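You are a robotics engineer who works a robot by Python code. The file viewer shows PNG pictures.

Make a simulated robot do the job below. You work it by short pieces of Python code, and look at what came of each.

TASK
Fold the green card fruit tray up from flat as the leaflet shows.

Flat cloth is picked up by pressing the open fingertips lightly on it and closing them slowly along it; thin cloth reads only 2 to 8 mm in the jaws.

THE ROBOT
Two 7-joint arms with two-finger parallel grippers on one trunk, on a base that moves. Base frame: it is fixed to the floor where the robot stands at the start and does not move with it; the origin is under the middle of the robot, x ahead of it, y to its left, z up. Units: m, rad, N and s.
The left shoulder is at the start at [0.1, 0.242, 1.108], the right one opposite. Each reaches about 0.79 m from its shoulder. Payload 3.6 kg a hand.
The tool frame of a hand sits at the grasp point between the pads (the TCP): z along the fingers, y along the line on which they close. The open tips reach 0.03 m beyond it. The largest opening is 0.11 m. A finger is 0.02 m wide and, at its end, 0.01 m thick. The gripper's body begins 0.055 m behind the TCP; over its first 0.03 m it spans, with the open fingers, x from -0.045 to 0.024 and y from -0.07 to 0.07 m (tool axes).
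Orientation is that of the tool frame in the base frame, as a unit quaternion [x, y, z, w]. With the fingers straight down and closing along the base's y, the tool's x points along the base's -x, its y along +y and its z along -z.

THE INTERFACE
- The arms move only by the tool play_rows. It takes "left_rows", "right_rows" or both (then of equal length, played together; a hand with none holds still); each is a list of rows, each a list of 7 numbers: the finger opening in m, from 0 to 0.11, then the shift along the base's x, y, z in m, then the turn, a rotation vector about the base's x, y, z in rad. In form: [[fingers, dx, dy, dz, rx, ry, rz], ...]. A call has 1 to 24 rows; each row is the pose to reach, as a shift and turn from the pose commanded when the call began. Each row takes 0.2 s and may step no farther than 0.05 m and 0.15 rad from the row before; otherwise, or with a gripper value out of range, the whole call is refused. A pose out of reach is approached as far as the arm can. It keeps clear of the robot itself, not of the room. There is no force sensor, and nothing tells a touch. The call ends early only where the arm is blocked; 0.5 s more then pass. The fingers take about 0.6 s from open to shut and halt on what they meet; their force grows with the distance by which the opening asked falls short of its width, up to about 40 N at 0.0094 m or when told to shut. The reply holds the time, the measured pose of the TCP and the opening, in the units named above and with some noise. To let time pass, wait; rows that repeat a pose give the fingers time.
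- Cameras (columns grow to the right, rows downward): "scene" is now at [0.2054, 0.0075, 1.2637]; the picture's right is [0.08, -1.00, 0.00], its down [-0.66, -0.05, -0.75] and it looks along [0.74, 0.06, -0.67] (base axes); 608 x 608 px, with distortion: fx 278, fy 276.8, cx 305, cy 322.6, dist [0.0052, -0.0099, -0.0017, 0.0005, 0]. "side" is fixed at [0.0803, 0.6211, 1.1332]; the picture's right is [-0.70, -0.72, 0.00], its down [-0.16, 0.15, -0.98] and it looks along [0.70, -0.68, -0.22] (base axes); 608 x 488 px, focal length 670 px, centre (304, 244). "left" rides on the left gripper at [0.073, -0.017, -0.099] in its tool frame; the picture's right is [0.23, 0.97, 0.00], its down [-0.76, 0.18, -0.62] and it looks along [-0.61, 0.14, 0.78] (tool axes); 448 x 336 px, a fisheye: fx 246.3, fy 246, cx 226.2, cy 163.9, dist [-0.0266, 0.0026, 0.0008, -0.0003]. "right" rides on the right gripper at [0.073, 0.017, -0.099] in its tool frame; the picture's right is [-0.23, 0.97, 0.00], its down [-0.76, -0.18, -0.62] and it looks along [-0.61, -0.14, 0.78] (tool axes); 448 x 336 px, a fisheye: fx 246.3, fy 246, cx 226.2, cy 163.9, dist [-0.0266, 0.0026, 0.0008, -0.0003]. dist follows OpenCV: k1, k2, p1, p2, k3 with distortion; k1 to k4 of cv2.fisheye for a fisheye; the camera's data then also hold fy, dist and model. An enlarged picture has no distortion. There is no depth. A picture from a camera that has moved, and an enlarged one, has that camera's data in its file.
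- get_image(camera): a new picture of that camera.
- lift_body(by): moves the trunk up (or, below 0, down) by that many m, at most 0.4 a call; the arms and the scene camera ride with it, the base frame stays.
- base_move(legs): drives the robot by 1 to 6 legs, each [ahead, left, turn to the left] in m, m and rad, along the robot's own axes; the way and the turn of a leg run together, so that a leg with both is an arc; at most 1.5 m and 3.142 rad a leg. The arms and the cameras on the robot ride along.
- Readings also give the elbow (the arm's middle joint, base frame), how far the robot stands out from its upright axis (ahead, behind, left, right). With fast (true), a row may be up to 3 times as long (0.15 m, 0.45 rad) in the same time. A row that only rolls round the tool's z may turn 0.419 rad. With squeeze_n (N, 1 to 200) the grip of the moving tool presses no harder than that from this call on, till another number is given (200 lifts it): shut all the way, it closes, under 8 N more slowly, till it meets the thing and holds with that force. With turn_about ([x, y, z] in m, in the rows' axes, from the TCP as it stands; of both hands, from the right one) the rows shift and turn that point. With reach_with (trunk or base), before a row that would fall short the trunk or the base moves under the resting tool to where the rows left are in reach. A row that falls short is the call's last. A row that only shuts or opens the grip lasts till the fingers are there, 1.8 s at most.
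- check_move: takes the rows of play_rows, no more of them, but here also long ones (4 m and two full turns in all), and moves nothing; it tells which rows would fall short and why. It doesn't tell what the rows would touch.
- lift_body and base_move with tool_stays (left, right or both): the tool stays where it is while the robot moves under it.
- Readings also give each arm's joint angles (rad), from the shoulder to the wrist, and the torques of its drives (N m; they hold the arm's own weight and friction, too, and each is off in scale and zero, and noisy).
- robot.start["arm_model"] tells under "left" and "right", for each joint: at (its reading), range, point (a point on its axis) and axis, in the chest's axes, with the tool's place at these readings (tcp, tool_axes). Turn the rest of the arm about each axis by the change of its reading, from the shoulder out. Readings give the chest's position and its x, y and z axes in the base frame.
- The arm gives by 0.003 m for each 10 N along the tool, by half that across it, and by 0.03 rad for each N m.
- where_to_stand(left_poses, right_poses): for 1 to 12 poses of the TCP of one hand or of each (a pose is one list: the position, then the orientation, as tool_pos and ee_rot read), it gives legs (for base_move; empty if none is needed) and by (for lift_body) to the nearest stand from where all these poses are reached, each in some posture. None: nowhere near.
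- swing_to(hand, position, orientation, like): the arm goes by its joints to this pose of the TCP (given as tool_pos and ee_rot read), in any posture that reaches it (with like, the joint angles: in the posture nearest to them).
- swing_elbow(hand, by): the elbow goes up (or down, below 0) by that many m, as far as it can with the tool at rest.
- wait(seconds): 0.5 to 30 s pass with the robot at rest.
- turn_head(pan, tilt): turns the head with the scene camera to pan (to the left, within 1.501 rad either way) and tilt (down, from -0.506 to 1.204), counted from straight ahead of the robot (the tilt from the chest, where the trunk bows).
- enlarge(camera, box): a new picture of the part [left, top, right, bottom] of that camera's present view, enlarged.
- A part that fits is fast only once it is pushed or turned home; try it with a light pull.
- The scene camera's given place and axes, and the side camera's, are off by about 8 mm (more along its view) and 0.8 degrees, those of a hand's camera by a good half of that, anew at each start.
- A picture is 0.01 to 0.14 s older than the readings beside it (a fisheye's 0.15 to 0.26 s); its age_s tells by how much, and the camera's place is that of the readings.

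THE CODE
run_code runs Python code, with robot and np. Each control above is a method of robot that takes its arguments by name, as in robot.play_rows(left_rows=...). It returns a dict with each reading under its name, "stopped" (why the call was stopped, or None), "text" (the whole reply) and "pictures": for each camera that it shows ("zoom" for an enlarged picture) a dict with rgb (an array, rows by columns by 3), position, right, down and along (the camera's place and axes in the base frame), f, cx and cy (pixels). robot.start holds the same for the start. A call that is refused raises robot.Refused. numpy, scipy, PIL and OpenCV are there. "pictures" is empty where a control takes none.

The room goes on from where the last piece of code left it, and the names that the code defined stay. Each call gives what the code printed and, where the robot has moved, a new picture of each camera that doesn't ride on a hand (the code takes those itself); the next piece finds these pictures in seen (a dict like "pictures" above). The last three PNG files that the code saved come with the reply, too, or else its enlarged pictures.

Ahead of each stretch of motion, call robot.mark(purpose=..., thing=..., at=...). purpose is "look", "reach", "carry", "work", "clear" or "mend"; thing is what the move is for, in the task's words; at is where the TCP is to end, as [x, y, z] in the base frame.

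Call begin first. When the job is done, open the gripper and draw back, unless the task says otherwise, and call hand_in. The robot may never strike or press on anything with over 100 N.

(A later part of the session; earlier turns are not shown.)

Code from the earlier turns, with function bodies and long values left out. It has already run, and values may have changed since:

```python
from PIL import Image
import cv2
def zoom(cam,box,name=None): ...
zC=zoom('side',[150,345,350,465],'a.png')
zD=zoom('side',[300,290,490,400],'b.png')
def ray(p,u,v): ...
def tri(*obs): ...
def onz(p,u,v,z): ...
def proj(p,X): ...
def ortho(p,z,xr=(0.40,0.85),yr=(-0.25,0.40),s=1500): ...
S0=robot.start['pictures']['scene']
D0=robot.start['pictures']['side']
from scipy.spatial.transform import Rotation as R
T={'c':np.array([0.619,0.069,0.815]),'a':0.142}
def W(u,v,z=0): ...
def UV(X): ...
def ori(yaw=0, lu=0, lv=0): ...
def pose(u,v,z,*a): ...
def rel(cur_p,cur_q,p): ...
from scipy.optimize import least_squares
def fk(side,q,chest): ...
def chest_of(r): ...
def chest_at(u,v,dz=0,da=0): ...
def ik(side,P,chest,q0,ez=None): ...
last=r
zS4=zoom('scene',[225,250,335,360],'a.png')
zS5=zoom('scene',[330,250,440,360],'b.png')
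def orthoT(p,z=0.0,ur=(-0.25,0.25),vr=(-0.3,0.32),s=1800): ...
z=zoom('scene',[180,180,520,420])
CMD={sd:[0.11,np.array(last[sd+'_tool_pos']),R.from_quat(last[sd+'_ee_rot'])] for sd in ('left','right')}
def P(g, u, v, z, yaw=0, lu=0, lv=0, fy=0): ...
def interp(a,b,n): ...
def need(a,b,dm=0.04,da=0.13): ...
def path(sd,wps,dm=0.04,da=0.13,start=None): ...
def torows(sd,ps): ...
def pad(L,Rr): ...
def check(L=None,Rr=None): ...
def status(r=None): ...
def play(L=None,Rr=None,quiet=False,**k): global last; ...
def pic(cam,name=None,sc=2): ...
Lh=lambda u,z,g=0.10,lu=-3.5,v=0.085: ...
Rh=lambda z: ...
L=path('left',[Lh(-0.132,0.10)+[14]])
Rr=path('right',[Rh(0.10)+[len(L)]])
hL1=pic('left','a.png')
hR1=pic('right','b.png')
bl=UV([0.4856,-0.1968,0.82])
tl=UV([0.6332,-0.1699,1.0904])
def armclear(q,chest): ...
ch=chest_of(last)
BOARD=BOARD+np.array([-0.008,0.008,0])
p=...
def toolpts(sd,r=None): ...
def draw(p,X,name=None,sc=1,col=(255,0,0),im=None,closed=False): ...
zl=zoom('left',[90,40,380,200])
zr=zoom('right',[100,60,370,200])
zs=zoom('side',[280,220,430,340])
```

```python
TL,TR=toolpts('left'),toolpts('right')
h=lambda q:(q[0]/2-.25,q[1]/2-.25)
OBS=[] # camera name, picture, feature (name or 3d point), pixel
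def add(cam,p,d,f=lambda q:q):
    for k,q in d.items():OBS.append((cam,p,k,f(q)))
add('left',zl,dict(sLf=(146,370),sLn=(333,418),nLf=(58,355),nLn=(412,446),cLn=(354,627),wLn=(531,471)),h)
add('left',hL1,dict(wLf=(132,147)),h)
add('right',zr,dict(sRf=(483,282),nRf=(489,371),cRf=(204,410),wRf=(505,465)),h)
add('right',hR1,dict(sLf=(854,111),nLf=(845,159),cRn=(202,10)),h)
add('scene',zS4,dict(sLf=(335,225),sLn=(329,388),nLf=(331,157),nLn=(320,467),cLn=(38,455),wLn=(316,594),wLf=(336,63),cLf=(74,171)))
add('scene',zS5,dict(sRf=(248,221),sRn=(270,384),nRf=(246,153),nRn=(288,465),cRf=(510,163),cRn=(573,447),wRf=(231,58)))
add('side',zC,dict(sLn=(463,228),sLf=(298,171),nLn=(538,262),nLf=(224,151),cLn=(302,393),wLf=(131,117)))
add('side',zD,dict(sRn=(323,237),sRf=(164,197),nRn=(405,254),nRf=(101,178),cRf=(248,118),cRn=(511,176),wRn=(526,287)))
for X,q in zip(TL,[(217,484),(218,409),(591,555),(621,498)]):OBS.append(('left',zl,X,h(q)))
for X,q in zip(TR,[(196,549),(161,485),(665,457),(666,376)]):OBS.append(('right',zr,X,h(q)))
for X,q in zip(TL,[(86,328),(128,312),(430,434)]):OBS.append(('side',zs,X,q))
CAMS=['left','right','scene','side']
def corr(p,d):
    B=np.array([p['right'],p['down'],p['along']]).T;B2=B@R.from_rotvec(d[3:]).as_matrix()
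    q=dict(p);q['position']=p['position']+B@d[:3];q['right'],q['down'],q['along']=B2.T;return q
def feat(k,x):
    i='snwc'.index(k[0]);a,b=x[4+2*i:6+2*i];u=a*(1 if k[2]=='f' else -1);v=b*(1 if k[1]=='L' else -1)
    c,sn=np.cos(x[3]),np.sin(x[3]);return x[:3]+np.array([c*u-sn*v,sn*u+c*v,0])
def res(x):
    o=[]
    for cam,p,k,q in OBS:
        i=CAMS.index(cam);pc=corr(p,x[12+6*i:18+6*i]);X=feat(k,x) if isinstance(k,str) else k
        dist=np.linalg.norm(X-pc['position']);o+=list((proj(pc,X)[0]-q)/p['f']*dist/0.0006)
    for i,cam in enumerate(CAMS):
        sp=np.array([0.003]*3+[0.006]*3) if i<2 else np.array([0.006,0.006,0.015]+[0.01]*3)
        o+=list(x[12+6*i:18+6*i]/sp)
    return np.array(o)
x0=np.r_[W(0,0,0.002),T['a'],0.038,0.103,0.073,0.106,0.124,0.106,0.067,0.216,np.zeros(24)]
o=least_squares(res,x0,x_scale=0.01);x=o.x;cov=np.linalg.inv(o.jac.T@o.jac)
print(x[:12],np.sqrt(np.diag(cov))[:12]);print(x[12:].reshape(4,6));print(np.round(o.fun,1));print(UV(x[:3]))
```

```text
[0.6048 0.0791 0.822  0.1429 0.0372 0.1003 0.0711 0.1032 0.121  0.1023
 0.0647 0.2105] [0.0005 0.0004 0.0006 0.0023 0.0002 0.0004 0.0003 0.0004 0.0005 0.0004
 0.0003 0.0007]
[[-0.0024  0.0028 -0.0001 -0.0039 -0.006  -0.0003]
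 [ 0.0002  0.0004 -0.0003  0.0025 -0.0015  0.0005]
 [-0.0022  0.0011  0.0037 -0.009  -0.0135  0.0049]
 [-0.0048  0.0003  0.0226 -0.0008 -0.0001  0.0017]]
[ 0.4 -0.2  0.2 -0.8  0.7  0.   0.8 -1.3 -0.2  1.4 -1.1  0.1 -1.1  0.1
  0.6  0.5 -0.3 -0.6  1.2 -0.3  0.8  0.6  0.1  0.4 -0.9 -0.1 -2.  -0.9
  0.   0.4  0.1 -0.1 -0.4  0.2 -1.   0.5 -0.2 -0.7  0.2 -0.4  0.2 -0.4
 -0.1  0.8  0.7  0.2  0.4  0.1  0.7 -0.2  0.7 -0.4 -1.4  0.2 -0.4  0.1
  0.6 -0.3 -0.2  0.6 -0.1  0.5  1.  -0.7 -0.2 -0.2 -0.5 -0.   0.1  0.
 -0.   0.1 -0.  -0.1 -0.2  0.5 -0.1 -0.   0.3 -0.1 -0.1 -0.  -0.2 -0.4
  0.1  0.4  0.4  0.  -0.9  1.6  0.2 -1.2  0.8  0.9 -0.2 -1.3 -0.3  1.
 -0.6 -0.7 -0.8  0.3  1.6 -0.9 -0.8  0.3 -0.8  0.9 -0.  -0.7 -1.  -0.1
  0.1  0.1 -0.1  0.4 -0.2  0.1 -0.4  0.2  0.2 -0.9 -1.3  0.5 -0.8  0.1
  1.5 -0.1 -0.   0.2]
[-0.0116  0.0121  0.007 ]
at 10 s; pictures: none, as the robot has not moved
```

```python
DC={c:x[12+6*i:18+6*i].copy() for i,c in enumerate(CAMS)}
T['c']=np.array([x[0],x[1],0.819]);T['a']=x[3]
_zoom=zoom;_pic=pic
def zoom(cam,box,name=None): return corr(_zoom(cam,box,name),DC[cam])
def pic(cam,name=None,sc=2): return corr(_pic(cam,name,sc),DC[cam])
cS0,cD0=corr(S0,DC['scene']),corr(D0,DC['side'])
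OB={}
for k,(a,b) in {'leafTL':((444,224),(438,127)),'leafBL':((433,403),(536,327)),'cinTop':((347,388),(506,290)),'yelTop':((288,260),(202,258)),'grnTop':((327,262),(256,250)),'redTop':((216,269),(96,297)),'purTop':((374,272),(327,242)),'bakTop':((417,271),(364,235)),'rackNR':((171,349),(198,416))}.items():
    X,e=tri((cS0,*a),(cD0,*b));OB[k]=X;print(k,UV(X),round(e,4))
def mkboard():
    global BOARD
    bl,tl=UV(OB['leafBL']),UV(OB['leafTL'])
    BOARD=np.array([bl+(tl-bl)*a+np.array([0,-b,0]) for a in np.linspace(0,1,30) for b in np.linspace(0,0.35,36)])
mkboard()
Image.fromarray(orthoT(corr(z,DC['scene']),0.003)).save('c.png')
for lu,lv,g in [(-15,3,0.11),(-22,4,0.11),(-22,4,0.09)]:
    p=P(g,0.015,-0.052,0,0,lu,lv,fy=g/2+0.003)
    for ez in (1.16,1.23):
        q,e,er,pts=ik('right',np.r_[p[1],p[2].as_quat()],ch,np.array(last['right_joint angles']),ez);print(lu,lv,g,np.round(q,2),UV(pts[3]),armclear(q,ch))
```

```text
leafTL [-0.0026 -0.2435  0.2638] 0.0022
leafBL [-0.1547 -0.2426  0.0102] 0.0019
cinTop [-0.1735 -0.0809  0.1012] 0.0002
yelTop [0.2084 0.0004 0.0958] 0.0009
grnTop [ 0.199  -0.0952  0.0906] 0.0016
redTop [0.194  0.1753 0.0876] 0.0003
purTop [ 0.1491 -0.1997  0.0894] 0.0004
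bakTop [ 0.1519 -0.3046  0.0834] 0.002
rackNR [-0.0245  0.2337  0.0388] 0.0035
-15 3 0.11 [ 1.47  0.6  -1.97  1.89 -2.61  1.39 -2.02] [-0.113  -0.3495  0.341 ] [0.076 0.06  0.144 0.145]
-15 3 0.11 [ 1.76  0.43 -2.35  1.89 -2.39  1.07 -1.71] [-0.085  -0.3082  0.4102] [0.095 0.076 0.144 0.145]
-22 4 0.11 [ 1.48  0.59 -2.03  1.96 -2.8   1.43 -1.88] [-0.1121 -0.3479  0.341 ] [0.081 0.069 0.145 0.145]
-22 4 0.11 [ 1.76  0.41 -2.39  1.96 -2.63  1.14 -1.52] [-0.0823 -0.301   0.4101] [0.096 0.084 0.145 0.146]
-22 4 0.09 [ 1.49  0.56 -2.03  1.95 -2.8   1.43 -1.86] [-0.1068 -0.3384  0.3409] [0.077 0.069 0.155 0.155]
-22 4 0.09 [ 1.76  0.37 -2.39  1.95 -2.62  1.14 -1.5 ] [-0.0788 -0.2906  0.4101] [0.095 0.088 0.155 0.155]
at 10 s; pictures: c.png
```

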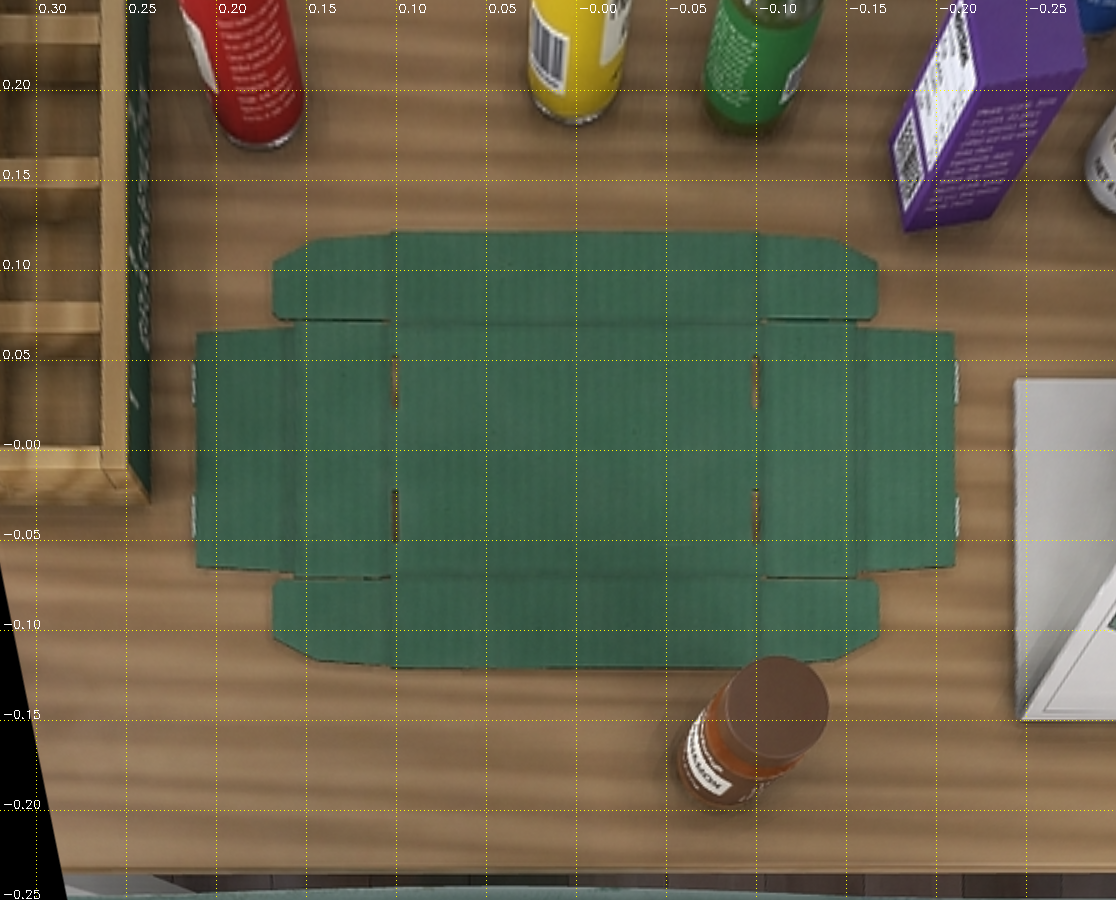

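```python
Rh=lambda z:P(0.11,0.015,-0.052,z,0,-20,4,fy=0.058)
Lh=lambda u,z,g=0.10,lu=-3.5,v=0.083:P(g,u,v,z,90,lu,0,fy=g/2)
L=path('left',[Lh(-0.127,0.015)+[4],Lh(-0.127,0.0035)+[3]]);Rr=path('right',[Rh(0.018)+[4],Rh(0.003)+[3]])
check(L,Rr)
play(L,Rr)
zl=zoom('left',[270,70,380,180],'a.png');zs=zoom('side',[270,330,430,460],'b.png');pic('right','c.png')
```

```text
check: every row is in reach
left tip [-0.0794  0.0822  0.0069] err mm [-2.4 -0.8  0.3] rot [ 0.003 -0.003  0.002] gap 0.1 elb [-0.1   0.36  0.29] 
   q [1.293, 0.34, -1.772, 1.908, -2.608, 1.682, -0.419] tq [12.98, -1.14, 5.94, 3.4, -0.15, 0.01, 0.03]
right tip [ 0.0129 -0.1097  0.0093] err mm [-1.5 -0.1  2.3] rot [0.01  0.    0.001] gap 0.1097 elb [-0.11 -0.35  0.34] 
   q [1.494, 0.6, -2.014, 1.963, -2.74, 1.414, -1.909] tq [9.54, 0.3, 5.36, 2.6, -0.06, -0.06, -0.25]
at 11 s; pictures: scene, side, a.png, b.png, c.png
```

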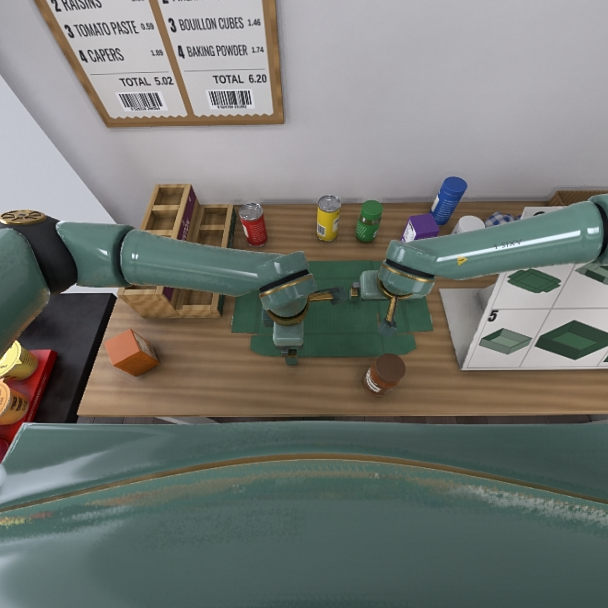

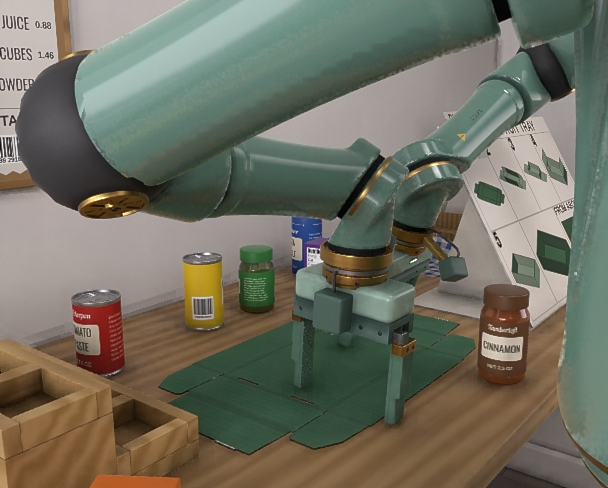

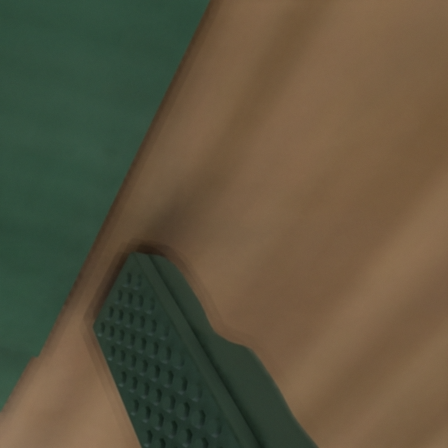

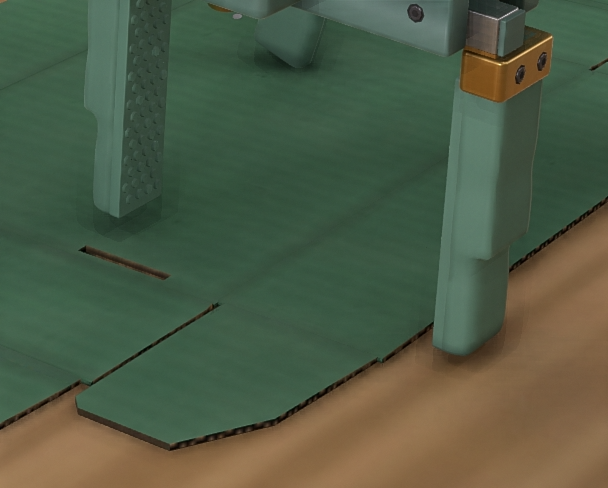

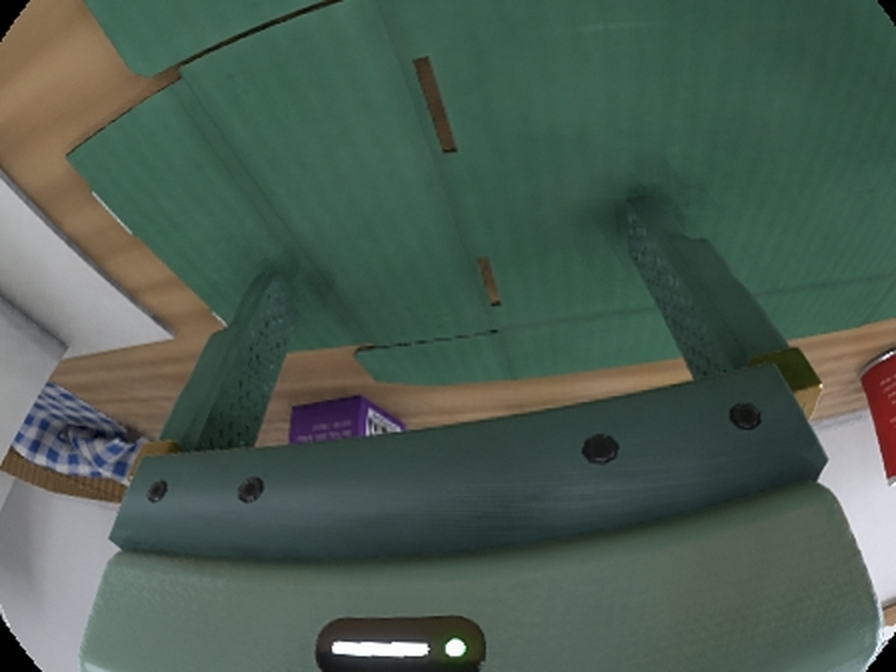

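```python
play([Lh(-0.126,0.0015),Lh(-0.126,0.0002),Lh(-0.126,0.0002)],[Rh(0.001),Rh(-0.001),Rh(-0.001)])
def fing(sd,r=None):
    t=toolpts(sd,r);return np.array([UV(x) for x in t])
print(fing('left'));print(fing('right'))
r=robot.get_image(camera='left');print(r.keys())
zl=zoom('left',[270,70,380,180],'a.png');zs=zoom('side',[350,385,430,445],'b.png')
```

```text
left tip [-0.0789  0.0818  0.0043] err mm [-2.7 -1.2  1. ] rot [-0.     0.003  0.004] gap 0.1003 elb [-0.1   0.37  0.29] 
   q [1.29, 0.339, -1.77, 1.897, -2.602, 1.676, -0.424] tq [12.57, 0.28, 5.23, 2.05, -0.32, 0.08, -0.14]
right tip [ 0.0124 -0.1093  0.0081] err mm [-2.1 -0.1  5.1] rot [ 0.025 -0.003  0.002] gap 0.1094 elb [-0.12 -0.35  0.35] 
   q [1.487, 0.609, -2.009, 1.963, -2.744, 1.4, -1.906] tq [6.79, -0.1, 3.47, 1.89, 0.24, 0.04, -0.31]
[[-0.0289  0.092   0.0072]
 [-0.0288  0.072   0.0072]
 [-0.129   0.0915  0.0013]
 [-0.1289  0.0715  0.0013]]
[[ 0.0212 -0.1639  0.014 ]
 [ 0.0025 -0.164   0.007 ]
 [ 0.0224 -0.0546  0.0092]
 [ 0.0036 -0.0547  0.0022]]
dict_keys(['stopped', 'text', 'taken', 'pictures'])
at 12 s; pictures: scene, side, a.png, b.png
```

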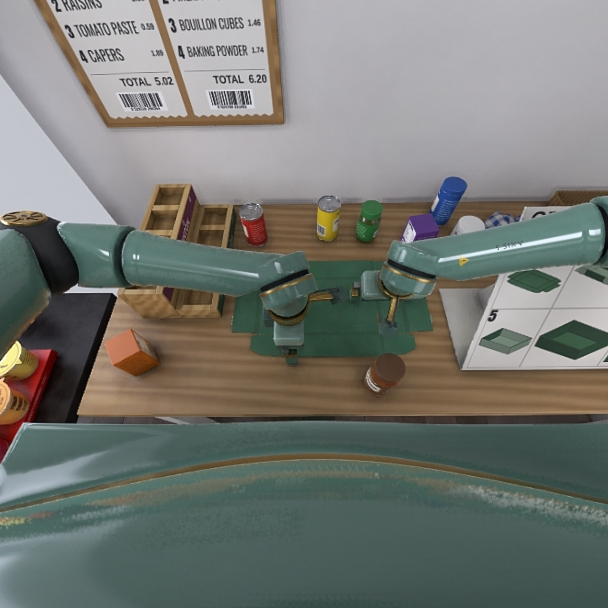

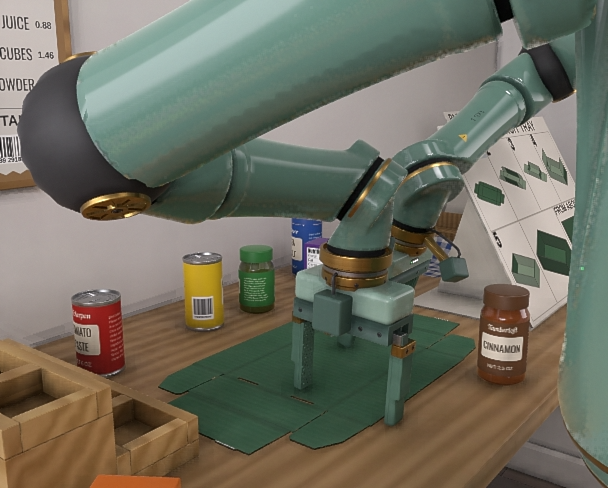

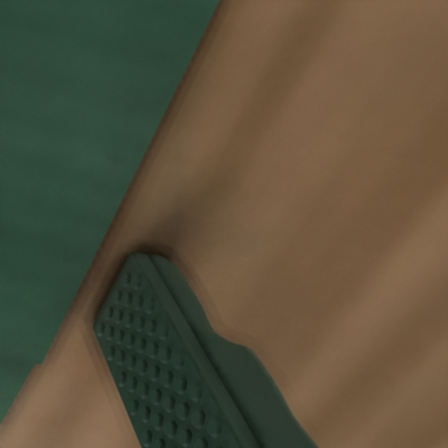

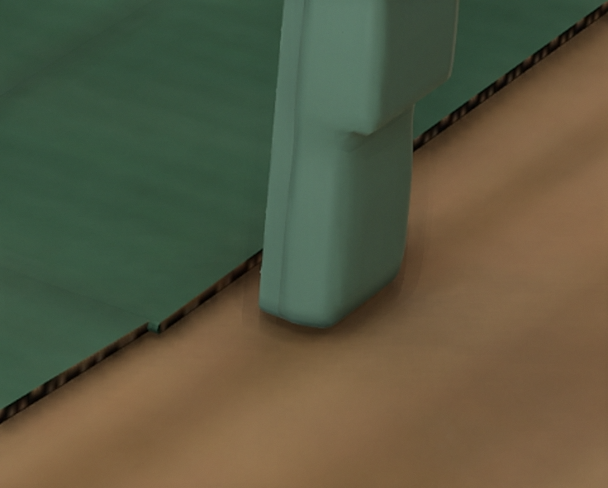

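```python
robot.mark(purpose='work',thing='near long wall of the fruit tray',at=list(Lh(-0.11,0.03)[1]))
play(path('left',[Lh(-0.1165,-0.0006,lu=-2.5)+[3]]))
print(fing('left'))
zl=zoom('left',[270,70,380,180],'a.png');zs=zoom('side',[340,380,420,440],'b.png')
```

```text
left tip [-0.072   0.083   0.0032] err mm [-5.1  0.1  1.6] rot [-0.004  0.009  0.001] gap 0.1007 elb [-0.1   0.37  0.29] 
   q [1.288, 0.34, -1.756, 1.857, -2.559, 1.66, -0.466] tq [15.2, -0.07, 6.39, 0.94, -1.28, -0.41, -0.12]
right tip [ 0.0123 -0.1092  0.0081] err mm [-2.2 -0.1  5.1] rot [ 0.027 -0.003  0.002] gap 0.1095 elb [-0.12 -0.35  0.35] 
   q [1.487, 0.609, -2.009, 1.963, -2.744, 1.4, -1.906] tq [7.34, -0.83, 3.28, 2.02, 0.28, 0.19, -0.28]
[[-0.0217  0.0931  0.0049]
 [-0.0216  0.0731  0.0049]
 [-0.1223  0.0929  0.0015]
 [-0.1223  0.0729  0.0015]]
at 13 s; pictures: scene, side, a.png, b.png
```

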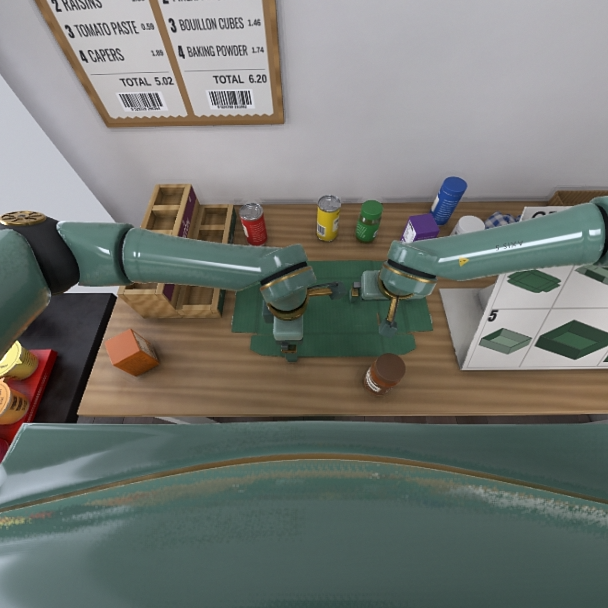

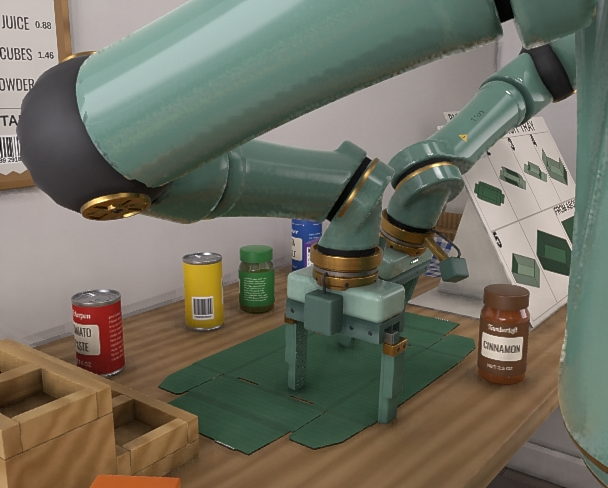

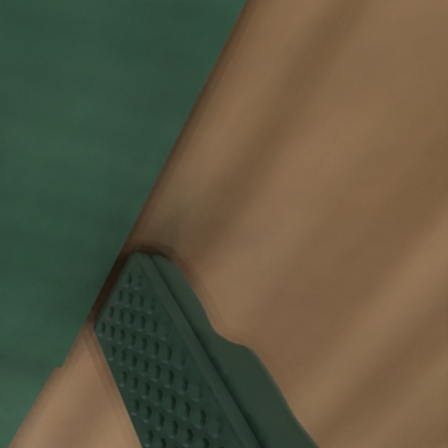

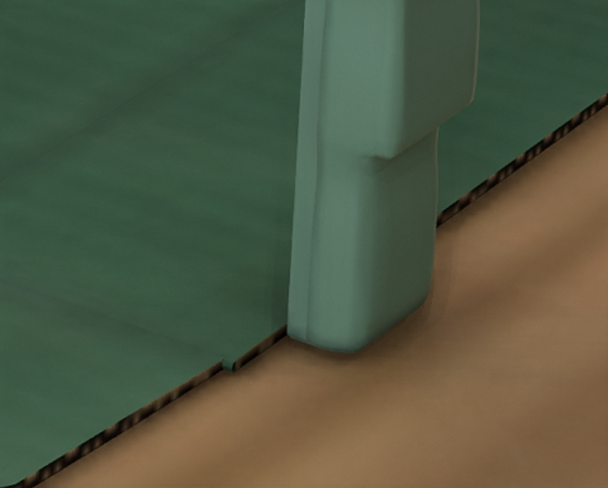

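```python
def arcN(th,pre=0.0025,dz=0.0): 
    t=np.radians(th);return Lh(-0.071-(0.05-pre)*np.cos(t)+0.0024,0.0008+(0.05-pre)*np.sin(t)+dz,lu=-2.5)
play([arcN(t) for t in (2,5,10,16,22)])
print(fing('left'))
zl=zoom('left',[200,20,400,200],'a.png');zs=zoom('side',[270,330,450,460],'b.png')
```

```text
left tip [-0.0657  0.0819  0.0214] err mm [-3.2 -1.   0.7] rot [-0.003 -0.005  0.001] gap 0.1001 elb [-0.1   0.37  0.3 ] 
   q [1.33, 0.344, -1.742, 1.878, -2.538, 1.686, -0.475] tq [14.15, -1.68, 6.24, 2.8, 0.02, 0.05, -0.02]
right tip [ 0.0135 -0.1084  0.0086] err mm [-1.   0.7  5.6] rot [ 0.027 -0.003  0.002] gap 0.1096 elb [-0.12 -0.35  0.34] 
   q [1.487, 0.607, -2.009, 1.963, -2.745, 1.398, -1.904] tq [7.63, 0.25, 2.91, 2.05, 0.36, 0.42, -0.35]
[[-0.0158  0.092   0.0238]
 [-0.0157  0.072   0.0239]
 [-0.1157  0.0919  0.019 ]
 [-0.1157  0.0719  0.0191]]
at 15 s; pictures: scene, side, a.png, b.png
```

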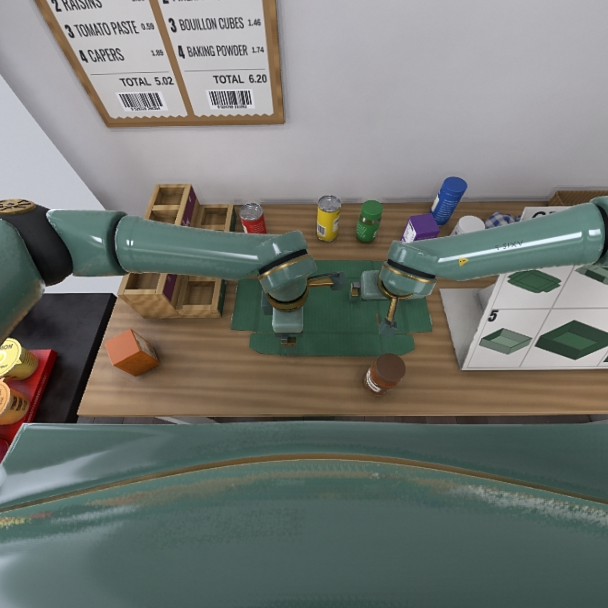

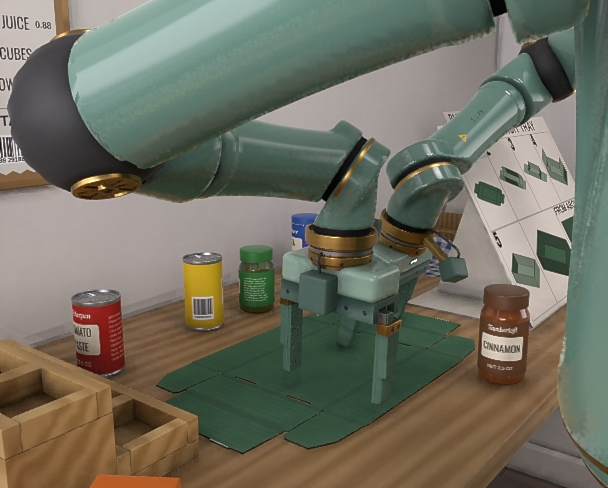

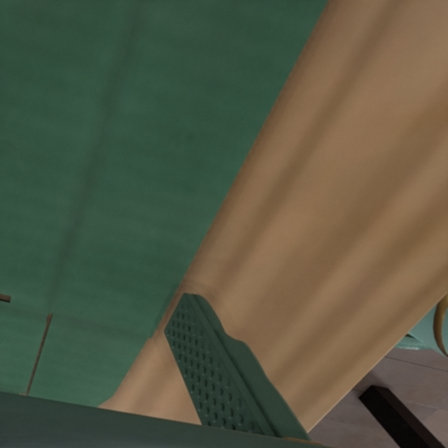

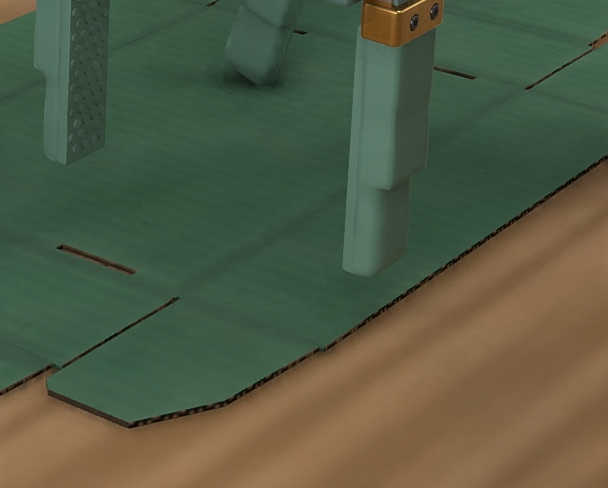

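```python
zC2=zoom('side',[150,345,350,465],'a.png');zD2=zoom('side',[300,290,490,400],'b.png')
zr=zoom('right',[20,0,330,230],'c.png')
old=x.copy()
for k in ['sLn','sLf','nLn','nLf','cLn','wLn','wLf']:print(k,np.round(proj(zC2,feat(k,x))[0]))
for k in ['sRn','sRf','nRn','nRf','cRf','cRn','wRn']:print(k,np.round(proj(zD2,feat(k,x))[0]),np.round(proj(zr,feat(k,x))[0]))
```

```text
sLn [463. 229.]
sLf [298. 172.]
nLn [540. 261.]
nLf [224. 151.]
cLn [301. 393.]
wLn [672. 305.]
wLf [131. 117.]
sRn [323. 237.] [324. 213.]
sRf [164. 197.] [347. 297.]
nRn [405. 255.] [293. 133.]
nRf [101. 178.] [350. 318.]
cRf [248. 118.] [241. 331.]
cRn [511. 176.] [ 89. 215.]
wRn [526. 286.] [ 193. -212.]
at 15 s; pictures: a.png, b.png, c.png
```

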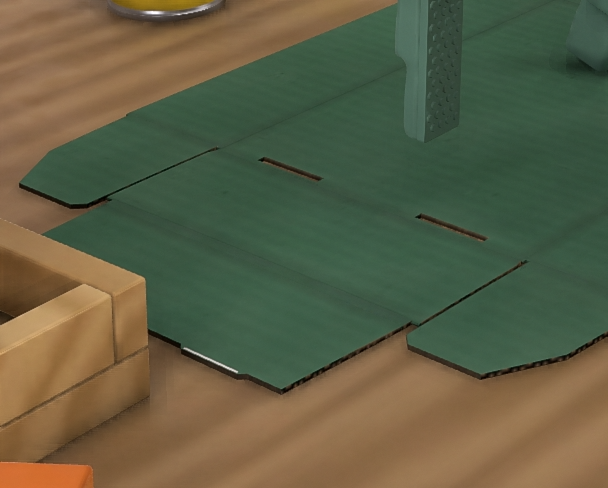

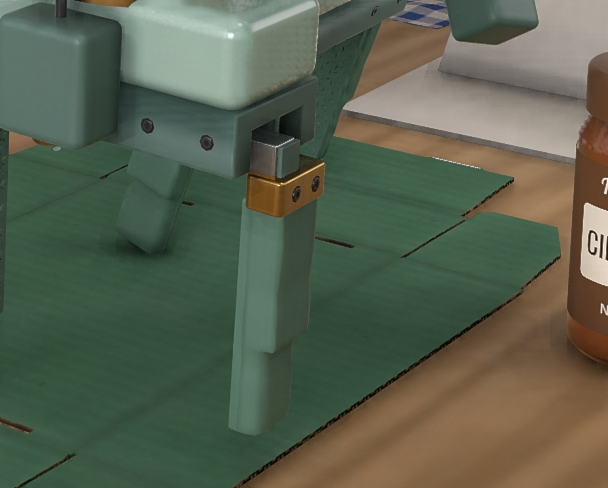

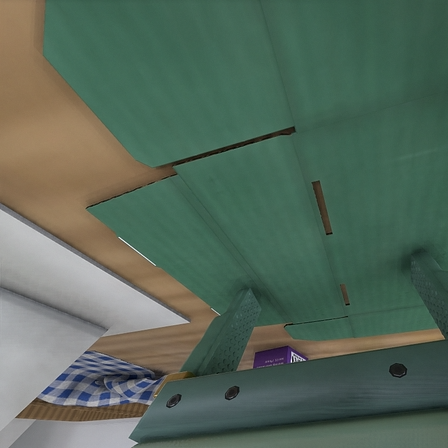

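```python
DIM=x[4:12].copy();ZT=0.822
def featT(k):
    i='snwc'.index(k[0]);a,b=DIM[2*i:2*i+2];return np.array([a*(1 if k[2]=='f' else -1),b*(1 if k[1]=='L' else -1),0.0025])
def fitpose(obs,apply=True):
    def f(y):
        c,sn=np.cos(y[2]),np.sin(y[2]);o=[]
        for p,d in obs:
            for k,q in d.items():
                u,v,zz=featT(k) if isinstance(k,str) else k
                X=np.array([y[0]+c*u-sn*v,y[1]+sn*u+c*v,0.8195+zz])
                o+=list((proj(p,X)[0]-q)/p['f']*np.linalg.norm(X-p['position'])*1000)
        return o
    o=least_squares(f,[T['c'][0],T['c'][1],T['a']],x_scale=0.01)
    print('shift',UV([o.x[0],o.x[1],0.819]),'turn deg',np.degrees(o.x[2]-T['a']),'res mm',np.round(o.fun,1))
    if apply:T['c'][:2]=o.x[:2];T['a']=o.x[2];mkboard()
fitpose([(zC2,dict(sLn=(451,227),sLf=(290,169),nLn=(526,262),nLf=(218,148),cLn=(281,390),wLf=(127,113))),(zD2,dict(nRn=(402,257),cRn=(513,178))),(zr,dict(sRn=(322,207),sRf=(346,295),nRn=(294,131),cRn=(86,207)))])
print(T)
print(UV(onz(zs,322,347,0.822)),UV(onz(zs,131,423,0.822)))
status()
```

```text
shift [0.0015 0.0004 0.    ] turn deg -1.1960752852752914 res mm [ 0.3  0.1  0.4 -0.   0.3 -0.7  0.2 -0.2  0.2 -0.3  0.7  0.   0.7 -0.1
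  1.   0.2  2.   2.4  0.5  1.3  1.6 -0.8 -1.   1. ]
{'c': array([0.6062, 0.0797, 0.819 ]), 'a': np.float64(0.12202439743879628)}
[-0.1206  0.1031  0.003 ] [-0.1046  0.1682  0.003 ]
left tip [-0.0689  0.0801  0.0214] err mm [-3.1 -1.   0.7] rot [-0.003 -0.005  0.001] gap 0.1001 elb [-0.11  0.36  0.3 ] 
   q [1.33, 0.344, -1.742, 1.878, -2.538, 1.686, -0.475] tq [14.15, -1.68, 6.24, 2.8, 0.02, 0.05, -0.02]
right tip [ 0.0142 -0.1086  0.0086] err mm [-1.   0.7  5.6] rot [ 0.027 -0.003  0.002] gap 0.1096 elb [-0.11 -0.36  0.34] 
   q [1.487, 0.607, -2.009, 1.963, -2.745, 1.398, -1.904] tq [7.63, 0.25, 2.91, 2.05, 0.36, 0.42, -0.35]
at 15 s; pictures: none, as the robot has not moved
```

```python
OFF={'left':np.array([-0.0025,-0.001,0.0]),'right':np.array([-0.0014,0,-0.001])}
def PL(g,u,v,z,*a,**k): o=OFF['left'];return P(g,u-o[0],v-o[1],z-o[2],*a,**k)
def PR(g,u,v,z,*a,**k): o=OFF['right'];return P(g,u-o[0],v-o[1],z-o[2],*a,**k)
G=0.085;V0=0.080
Bn=lambda u,z,lu,g=G:PL(g,u,V0,z,90,lu,0,fy=g/2)
robot.mark(purpose='mend',thing='near long wall of the fruit tray',at=list(Bn(-0.121,0,0)[1]))
play(path('left',[Bn(-0.126,0.008,-1.6)+[3],Bn(-0.125,0.0008,-1.6)+[2],Bn(-0.1195,0.0005,-1.6)+[2]]))
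print(fing('left'))
zl=zoom('left',[250,70,360,180],'a.png')
pA=Bn(-0.120,-0.0036,-0.4)
play(path('left',[pA+[2]]))
print(fing('left'))
zl=zoom('left',[250,70,360,180],'b.png');zs=zoom('side',[340,380,420,440],'c.png')
```

```text
left tip [-0.0779  0.0804  0.0023] err mm [-3.3 -0.6  0.6] rot [-0.002  0.005  0.001] gap 0.0859 elb [-0.11  0.36  0.29] 
   q [1.292, 0.337, -1.763, 1.854, -2.543, 1.655, -0.485] tq [15.56, -0.92, 6.86, 1.47, -0.86, -0.46, 0.01]
right tip [ 0.0142 -0.1085  0.0087] err mm [-1.   0.9  5.7] rot [ 0.024 -0.003 -0.002] gap 0.1099 elb [-0.11 -0.36  0.34] 
   q [1.487, 0.607, -2.009, 1.962, -2.745, 1.4, -1.904] tq [7.61, 0.84, 2.64, 2.81, 0.5, 0.44, -0.4]
[[-0.035   0.0905  0.0033]
 [-0.035   0.0705  0.0033]
 [-0.1209  0.0904  0.0013]
 [-0.1209  0.0704  0.0014]]
left tip [-0.0778  0.0803  0.0019] err mm [-3.1 -0.7  5.2] rot [ 0.002 -0.011  0.002] gap 0.0859 elb [-0.11  0.36  0.29] 
   q [1.292, 0.335, -1.761, 1.845, -2.534, 1.653, -0.492] tq [10.97, -1.16, 3.7, 0.95, -0.58, -0.63, 0.07]
right tip [ 0.0143 -0.1085  0.0087] err mm [-1.   0.9  5.7] rot [ 0.024 -0.005 -0.002] gap 0.1099 elb [-0.11 -0.36  0.34] 
   q [1.485, 0.606, -2.009, 1.96, -2.747, 1.4, -1.902] tq [6.76, -0.07, 2.71, 2.29, 0.49, 0.51, -0.34]
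[[-0.0348  0.0904  0.0027]
 [-0.0348  0.0704  0.0027]
 [-0.1207  0.0902  0.0011]
 [-0.1207  0.0702  0.0011]]
at 17 s; pictures: scene, side, a.png, b.png, c.png
```

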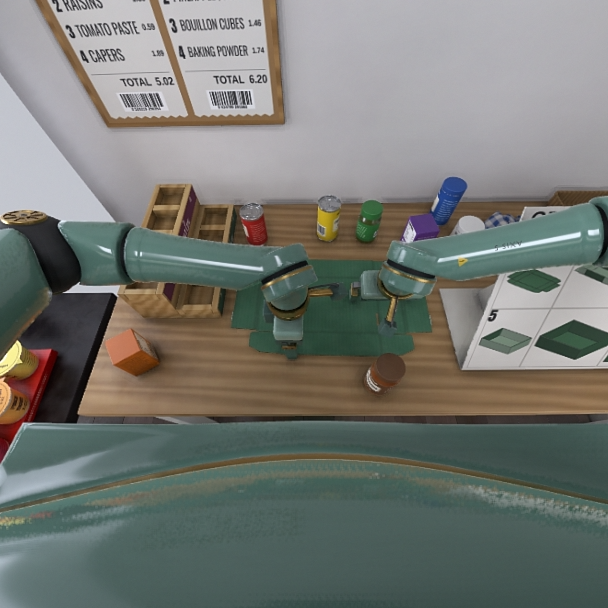

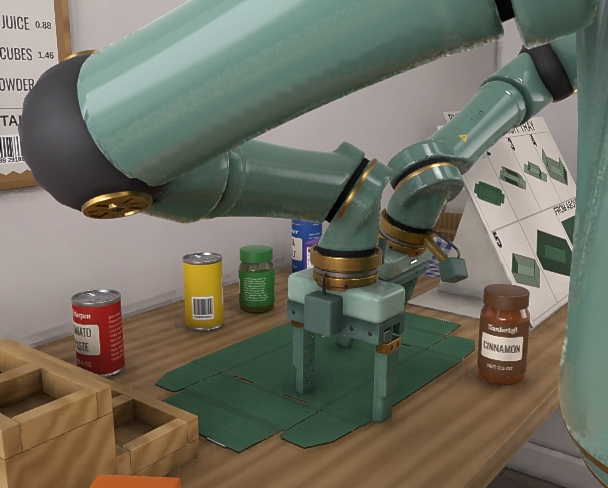

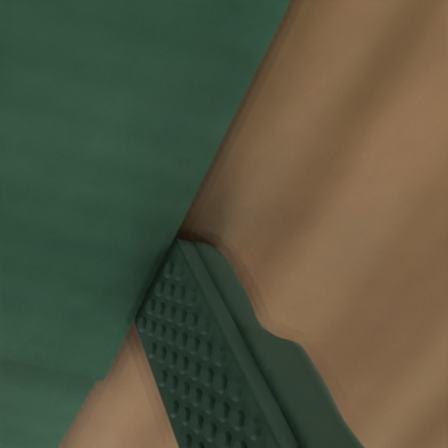

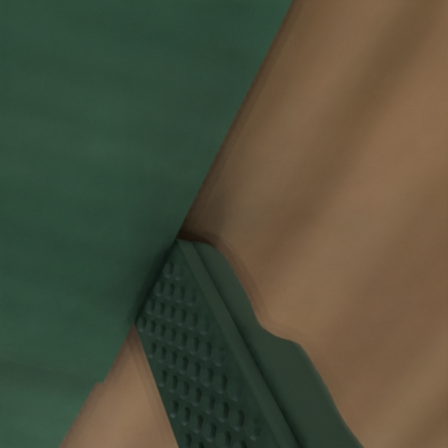

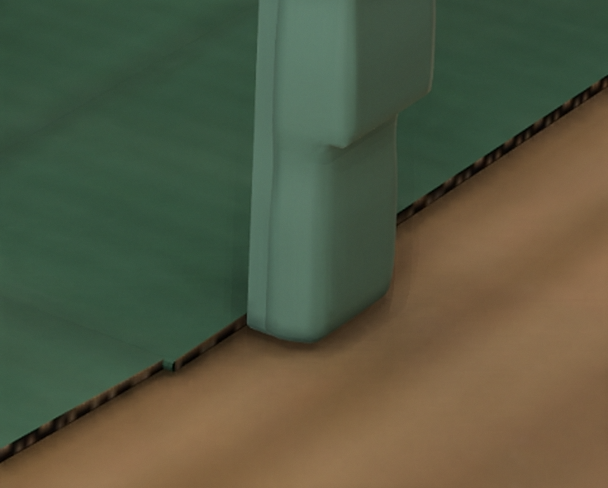

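```python
def pinchN(th,uA=-0.0345,press=0.0052,v=V0,dg=0.008):
    t=np.radians(th);E=np.array([-0.071-0.05*np.cos(t),0.0011+0.05*np.sin(t)]);ph=0
    for _ in range(5):
        dep=max(0,0.006*np.sin(ph)+0.004*(1-np.cos(ph)));A=np.array([uA+0.002*ph,0.0027+dep]);ph=np.arctan2(E[1]-A[1],A[0]-E[0])
    g=np.linalg.norm(E-A)
    p=PL(g,A[0],v,A[1]-press,90,np.degrees(ph)+1.1,0,fy=-g/2);p[0]=g-dg;return p,g
check([pinchN(t)[0] for t in (3,10,20,30,40,50,60)])
robot.mark(purpose='work',thing='near long wall of the fruit tray',at=list(pinchN(55)[0][1]))
c=list(CMD['left']);c[0]=0.077
play([c,c],squeeze_n=8)
play([pinchN(t)[0] for t in (3,7,12)])
print('expected gap',pinchN(12)[1]);print(fing('left'))
zl=zoom('left',[230,50,380,200],'b.png');zs=zoom('side',[270,330,450,460],'c.png')
```

```text
check: every row is in reach
left tip [-0.0779  0.0802  0.0019] err mm [-3.2 -0.8  5.2] rot [ 0.002 -0.011  0.001] gap 0.0853 elb [-0.11  0.36  0.29] 
   q [1.292, 0.333, -1.761, 1.847, -2.534, 1.653, -0.492] tq [10.9, -0.8, 4.08, 0.7, -0.54, -0.75, -0.03]
right tip [ 0.0142 -0.1085  0.0087] err mm [-1.1  0.9  5.7] rot [ 0.024 -0.005 -0.002] gap 0.11 elb [-0.11 -0.36  0.34] 
   q [1.487, 0.606, -2.009, 1.962, -2.747, 1.4, -1.902] tq [7.27, 0.31, 2.81, 2.44, 0.51, 0.49, -0.4]
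left tip [-0.0757  0.0804  0.0087] err mm [-1.7 -0.6  5.8] rot [-0.    -0.016  0.001] gap 0.0799 elb [-0.1   0.36  0.29] 
   q [1.299, 0.326, -1.721, 1.761, -2.388, 1.667, -0.607] tq [11.36, -1.74, 4.5, 1.75, 0.38, -0.04, -0.1]
right tip [ 0.0142 -0.1084  0.0086] err mm [-1.   0.9  5.6] rot [ 0.026 -0.003 -0.002] gap 0.1099 elb [-0.11 -0.36  0.34] 
   q [1.487, 0.607, -2.009, 1.962, -2.745, 1.4, -1.902] tq [7.58, 0.65, 2.85, 2.15, 0.4, 0.45, -0.39]
expected gap 0.0859908260215259
[[-0.036   0.0904  0.0048]
 [-0.036   0.0704  0.0048]
 [-0.1155  0.0903  0.0127]
 [-0.1155  0.0703  0.0127]]
at 24 s; pictures: scene, side, b.png, c.png
```

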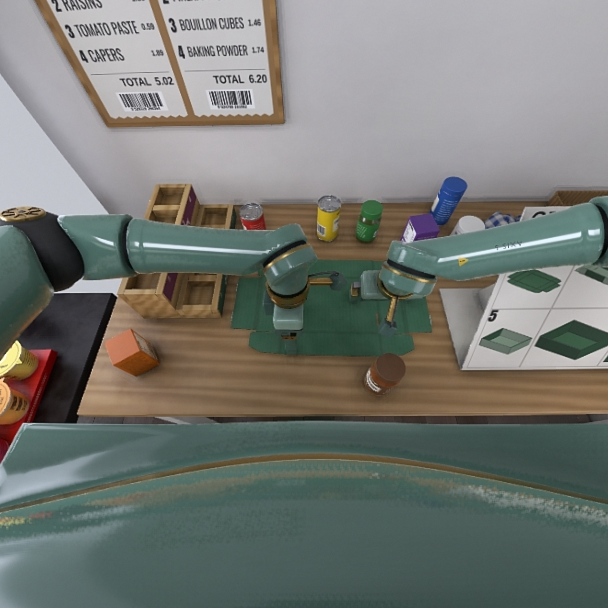

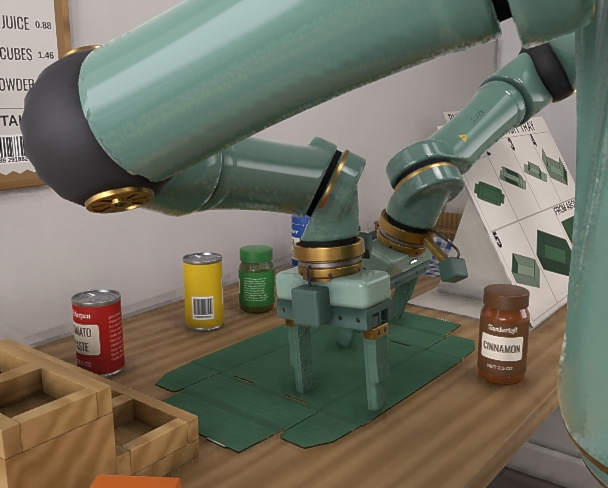

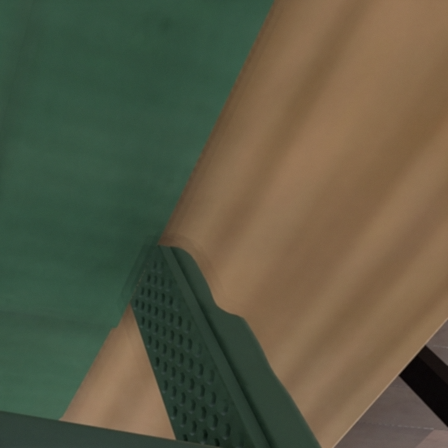

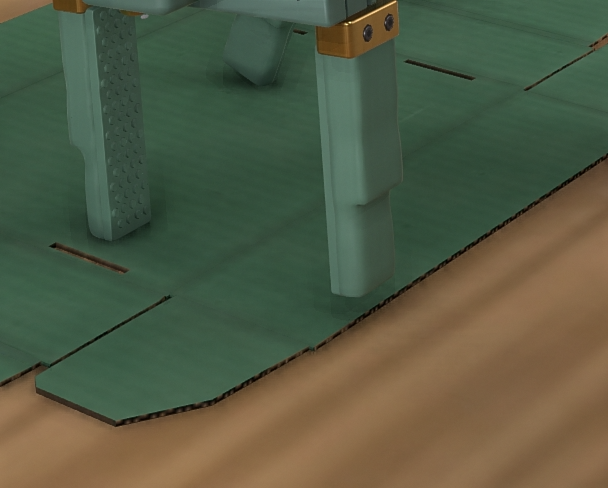

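```python
zs1=zoom('side',[275,365,355,425]);draw(zs1,np.r_[toolpts('left'),[W(*featT(k)) for k in ('sLn','nLn','wLn')]],'a.png')
zs2=zoom('side',[280,405,400,460]);draw(zs2,np.r_[toolpts('left'),[W(*featT(k)) for k in ('sLn','nLn','wLn')],[W(-0.1046,0.1682,0.003)]],'b.png')
zl=zoom('left',[100,50,220,170]);draw(zl,toolpts('left'),'c.png',2)
print(last['text'])
```

```text
time: 24.2
left_tool_pos: [0.5242, 0.1507, 0.8576]
left_ee_rot: [0.748, -0.661, -0.032, 0.038]
left_finger_gap: 0.0799
left_joint angles: [1.299, 0.326, -1.721, 1.761, -2.388, 1.667, -0.607]
left_joint torques: [11.36, -1.74, 4.5, 1.75, 0.38, -0.04, -0.1]
left_elbow: [0.4591, 0.4243, 1.1093]
right_tool_pos: [0.623, -0.0263, 0.8557]
right_ee_rot: [-0.067, 0.982, -0.01, 0.178]
right_finger_gap: 0.1099
right_joint angles: [1.487, 0.607, -2.009, 1.962, -2.745, 1.4, -1.902]
right_joint torques: [7.58, 0.65, 2.85, 2.15, 0.4, 0.45, -0.39]
right_elbow: [0.5386, -0.2875, 1.1624]
left joints allow a turn about the tool's z of: [2.618, -3.84]
trunk travel left (down, up): [-0.343, 0.42]
robot x, y, heading: [0.1628, 0.064, 0.134]
stands out: [0.462, 0.312, 0.373, 0.469]
chest position: [0.2043, 0.0686, 1.2293]
chest axes: [[0.9841, 0.1394, -0.1104], [-0.1403, 0.9901, -0.0001], [0.1093, 0.0156, 0.9939]]
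head pan, tilt: [0.0, 1.101]
at 24 s; pictures: a.png, b.png, c.png
```

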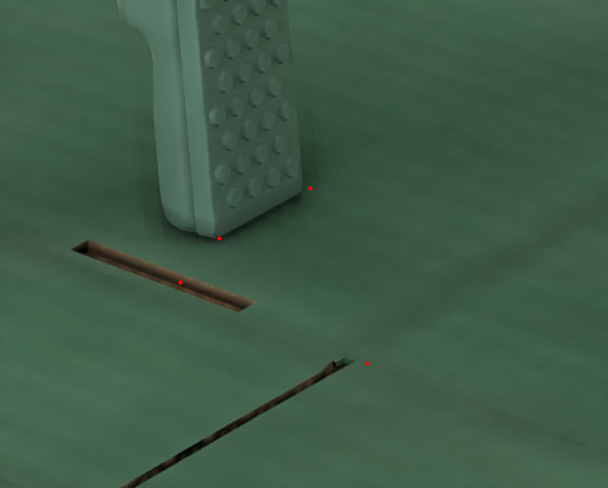

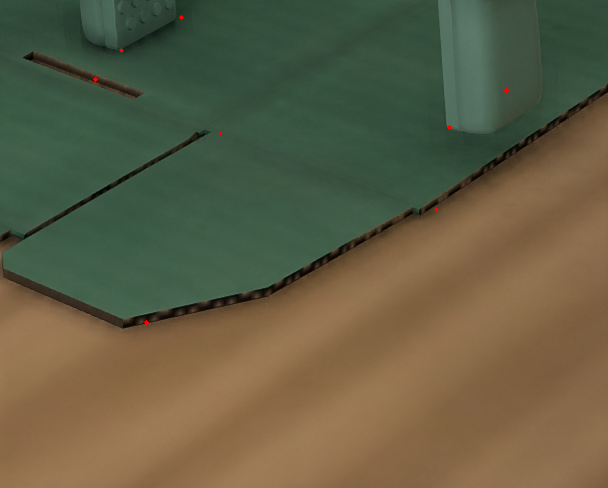

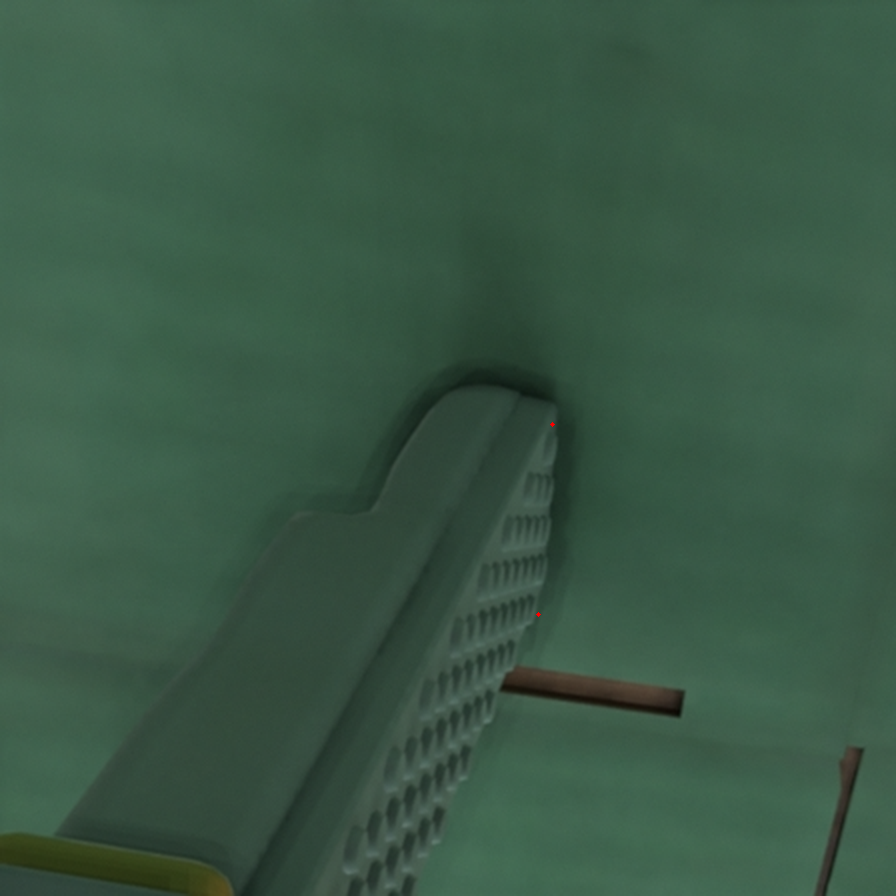

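```python
last=robot.wait(seconds=0.5);status();print(fing('left'))
zs1=zoom('side',[285,370,325,400],'a.png')
zs2=zoom('side',[335,395,415,445],'b.png')
zs3=zoom('side',[320,325,380,365],'c.png')
```

```text
left tip [-0.076   0.0803  0.0091] err mm [-1.9 -0.6  6.1] rot [-0.    -0.013  0.004] gap 0.0804 elb [-0.1   0.36  0.29] 
   q [1.299, 0.325, -1.719, 1.758, -2.382, 1.667, -0.611] tq [10.91, -1.57, 3.83, 3.36, 1.52, 0.44, -0.09]
right tip [ 0.0142 -0.1085  0.0086] err mm [-1.   0.9  5.6] rot [ 0.024 -0.003 -0.002] gap 0.1099 elb [-0.11 -0.36  0.34] 
   q [1.487, 0.606, -2.009, 1.962, -2.747, 1.4, -1.902] tq [7.46, 0.86, 2.7, 2.45, 0.47, 0.51, -0.37]
[[-0.0361  0.0904  0.0049]
 [-0.036   0.0704  0.005 ]
 [-0.1161  0.0901  0.0131]
 [-0.116   0.0701  0.0132]]
at 25 s; pictures: scene, side, a.png, b.png, c.png
```

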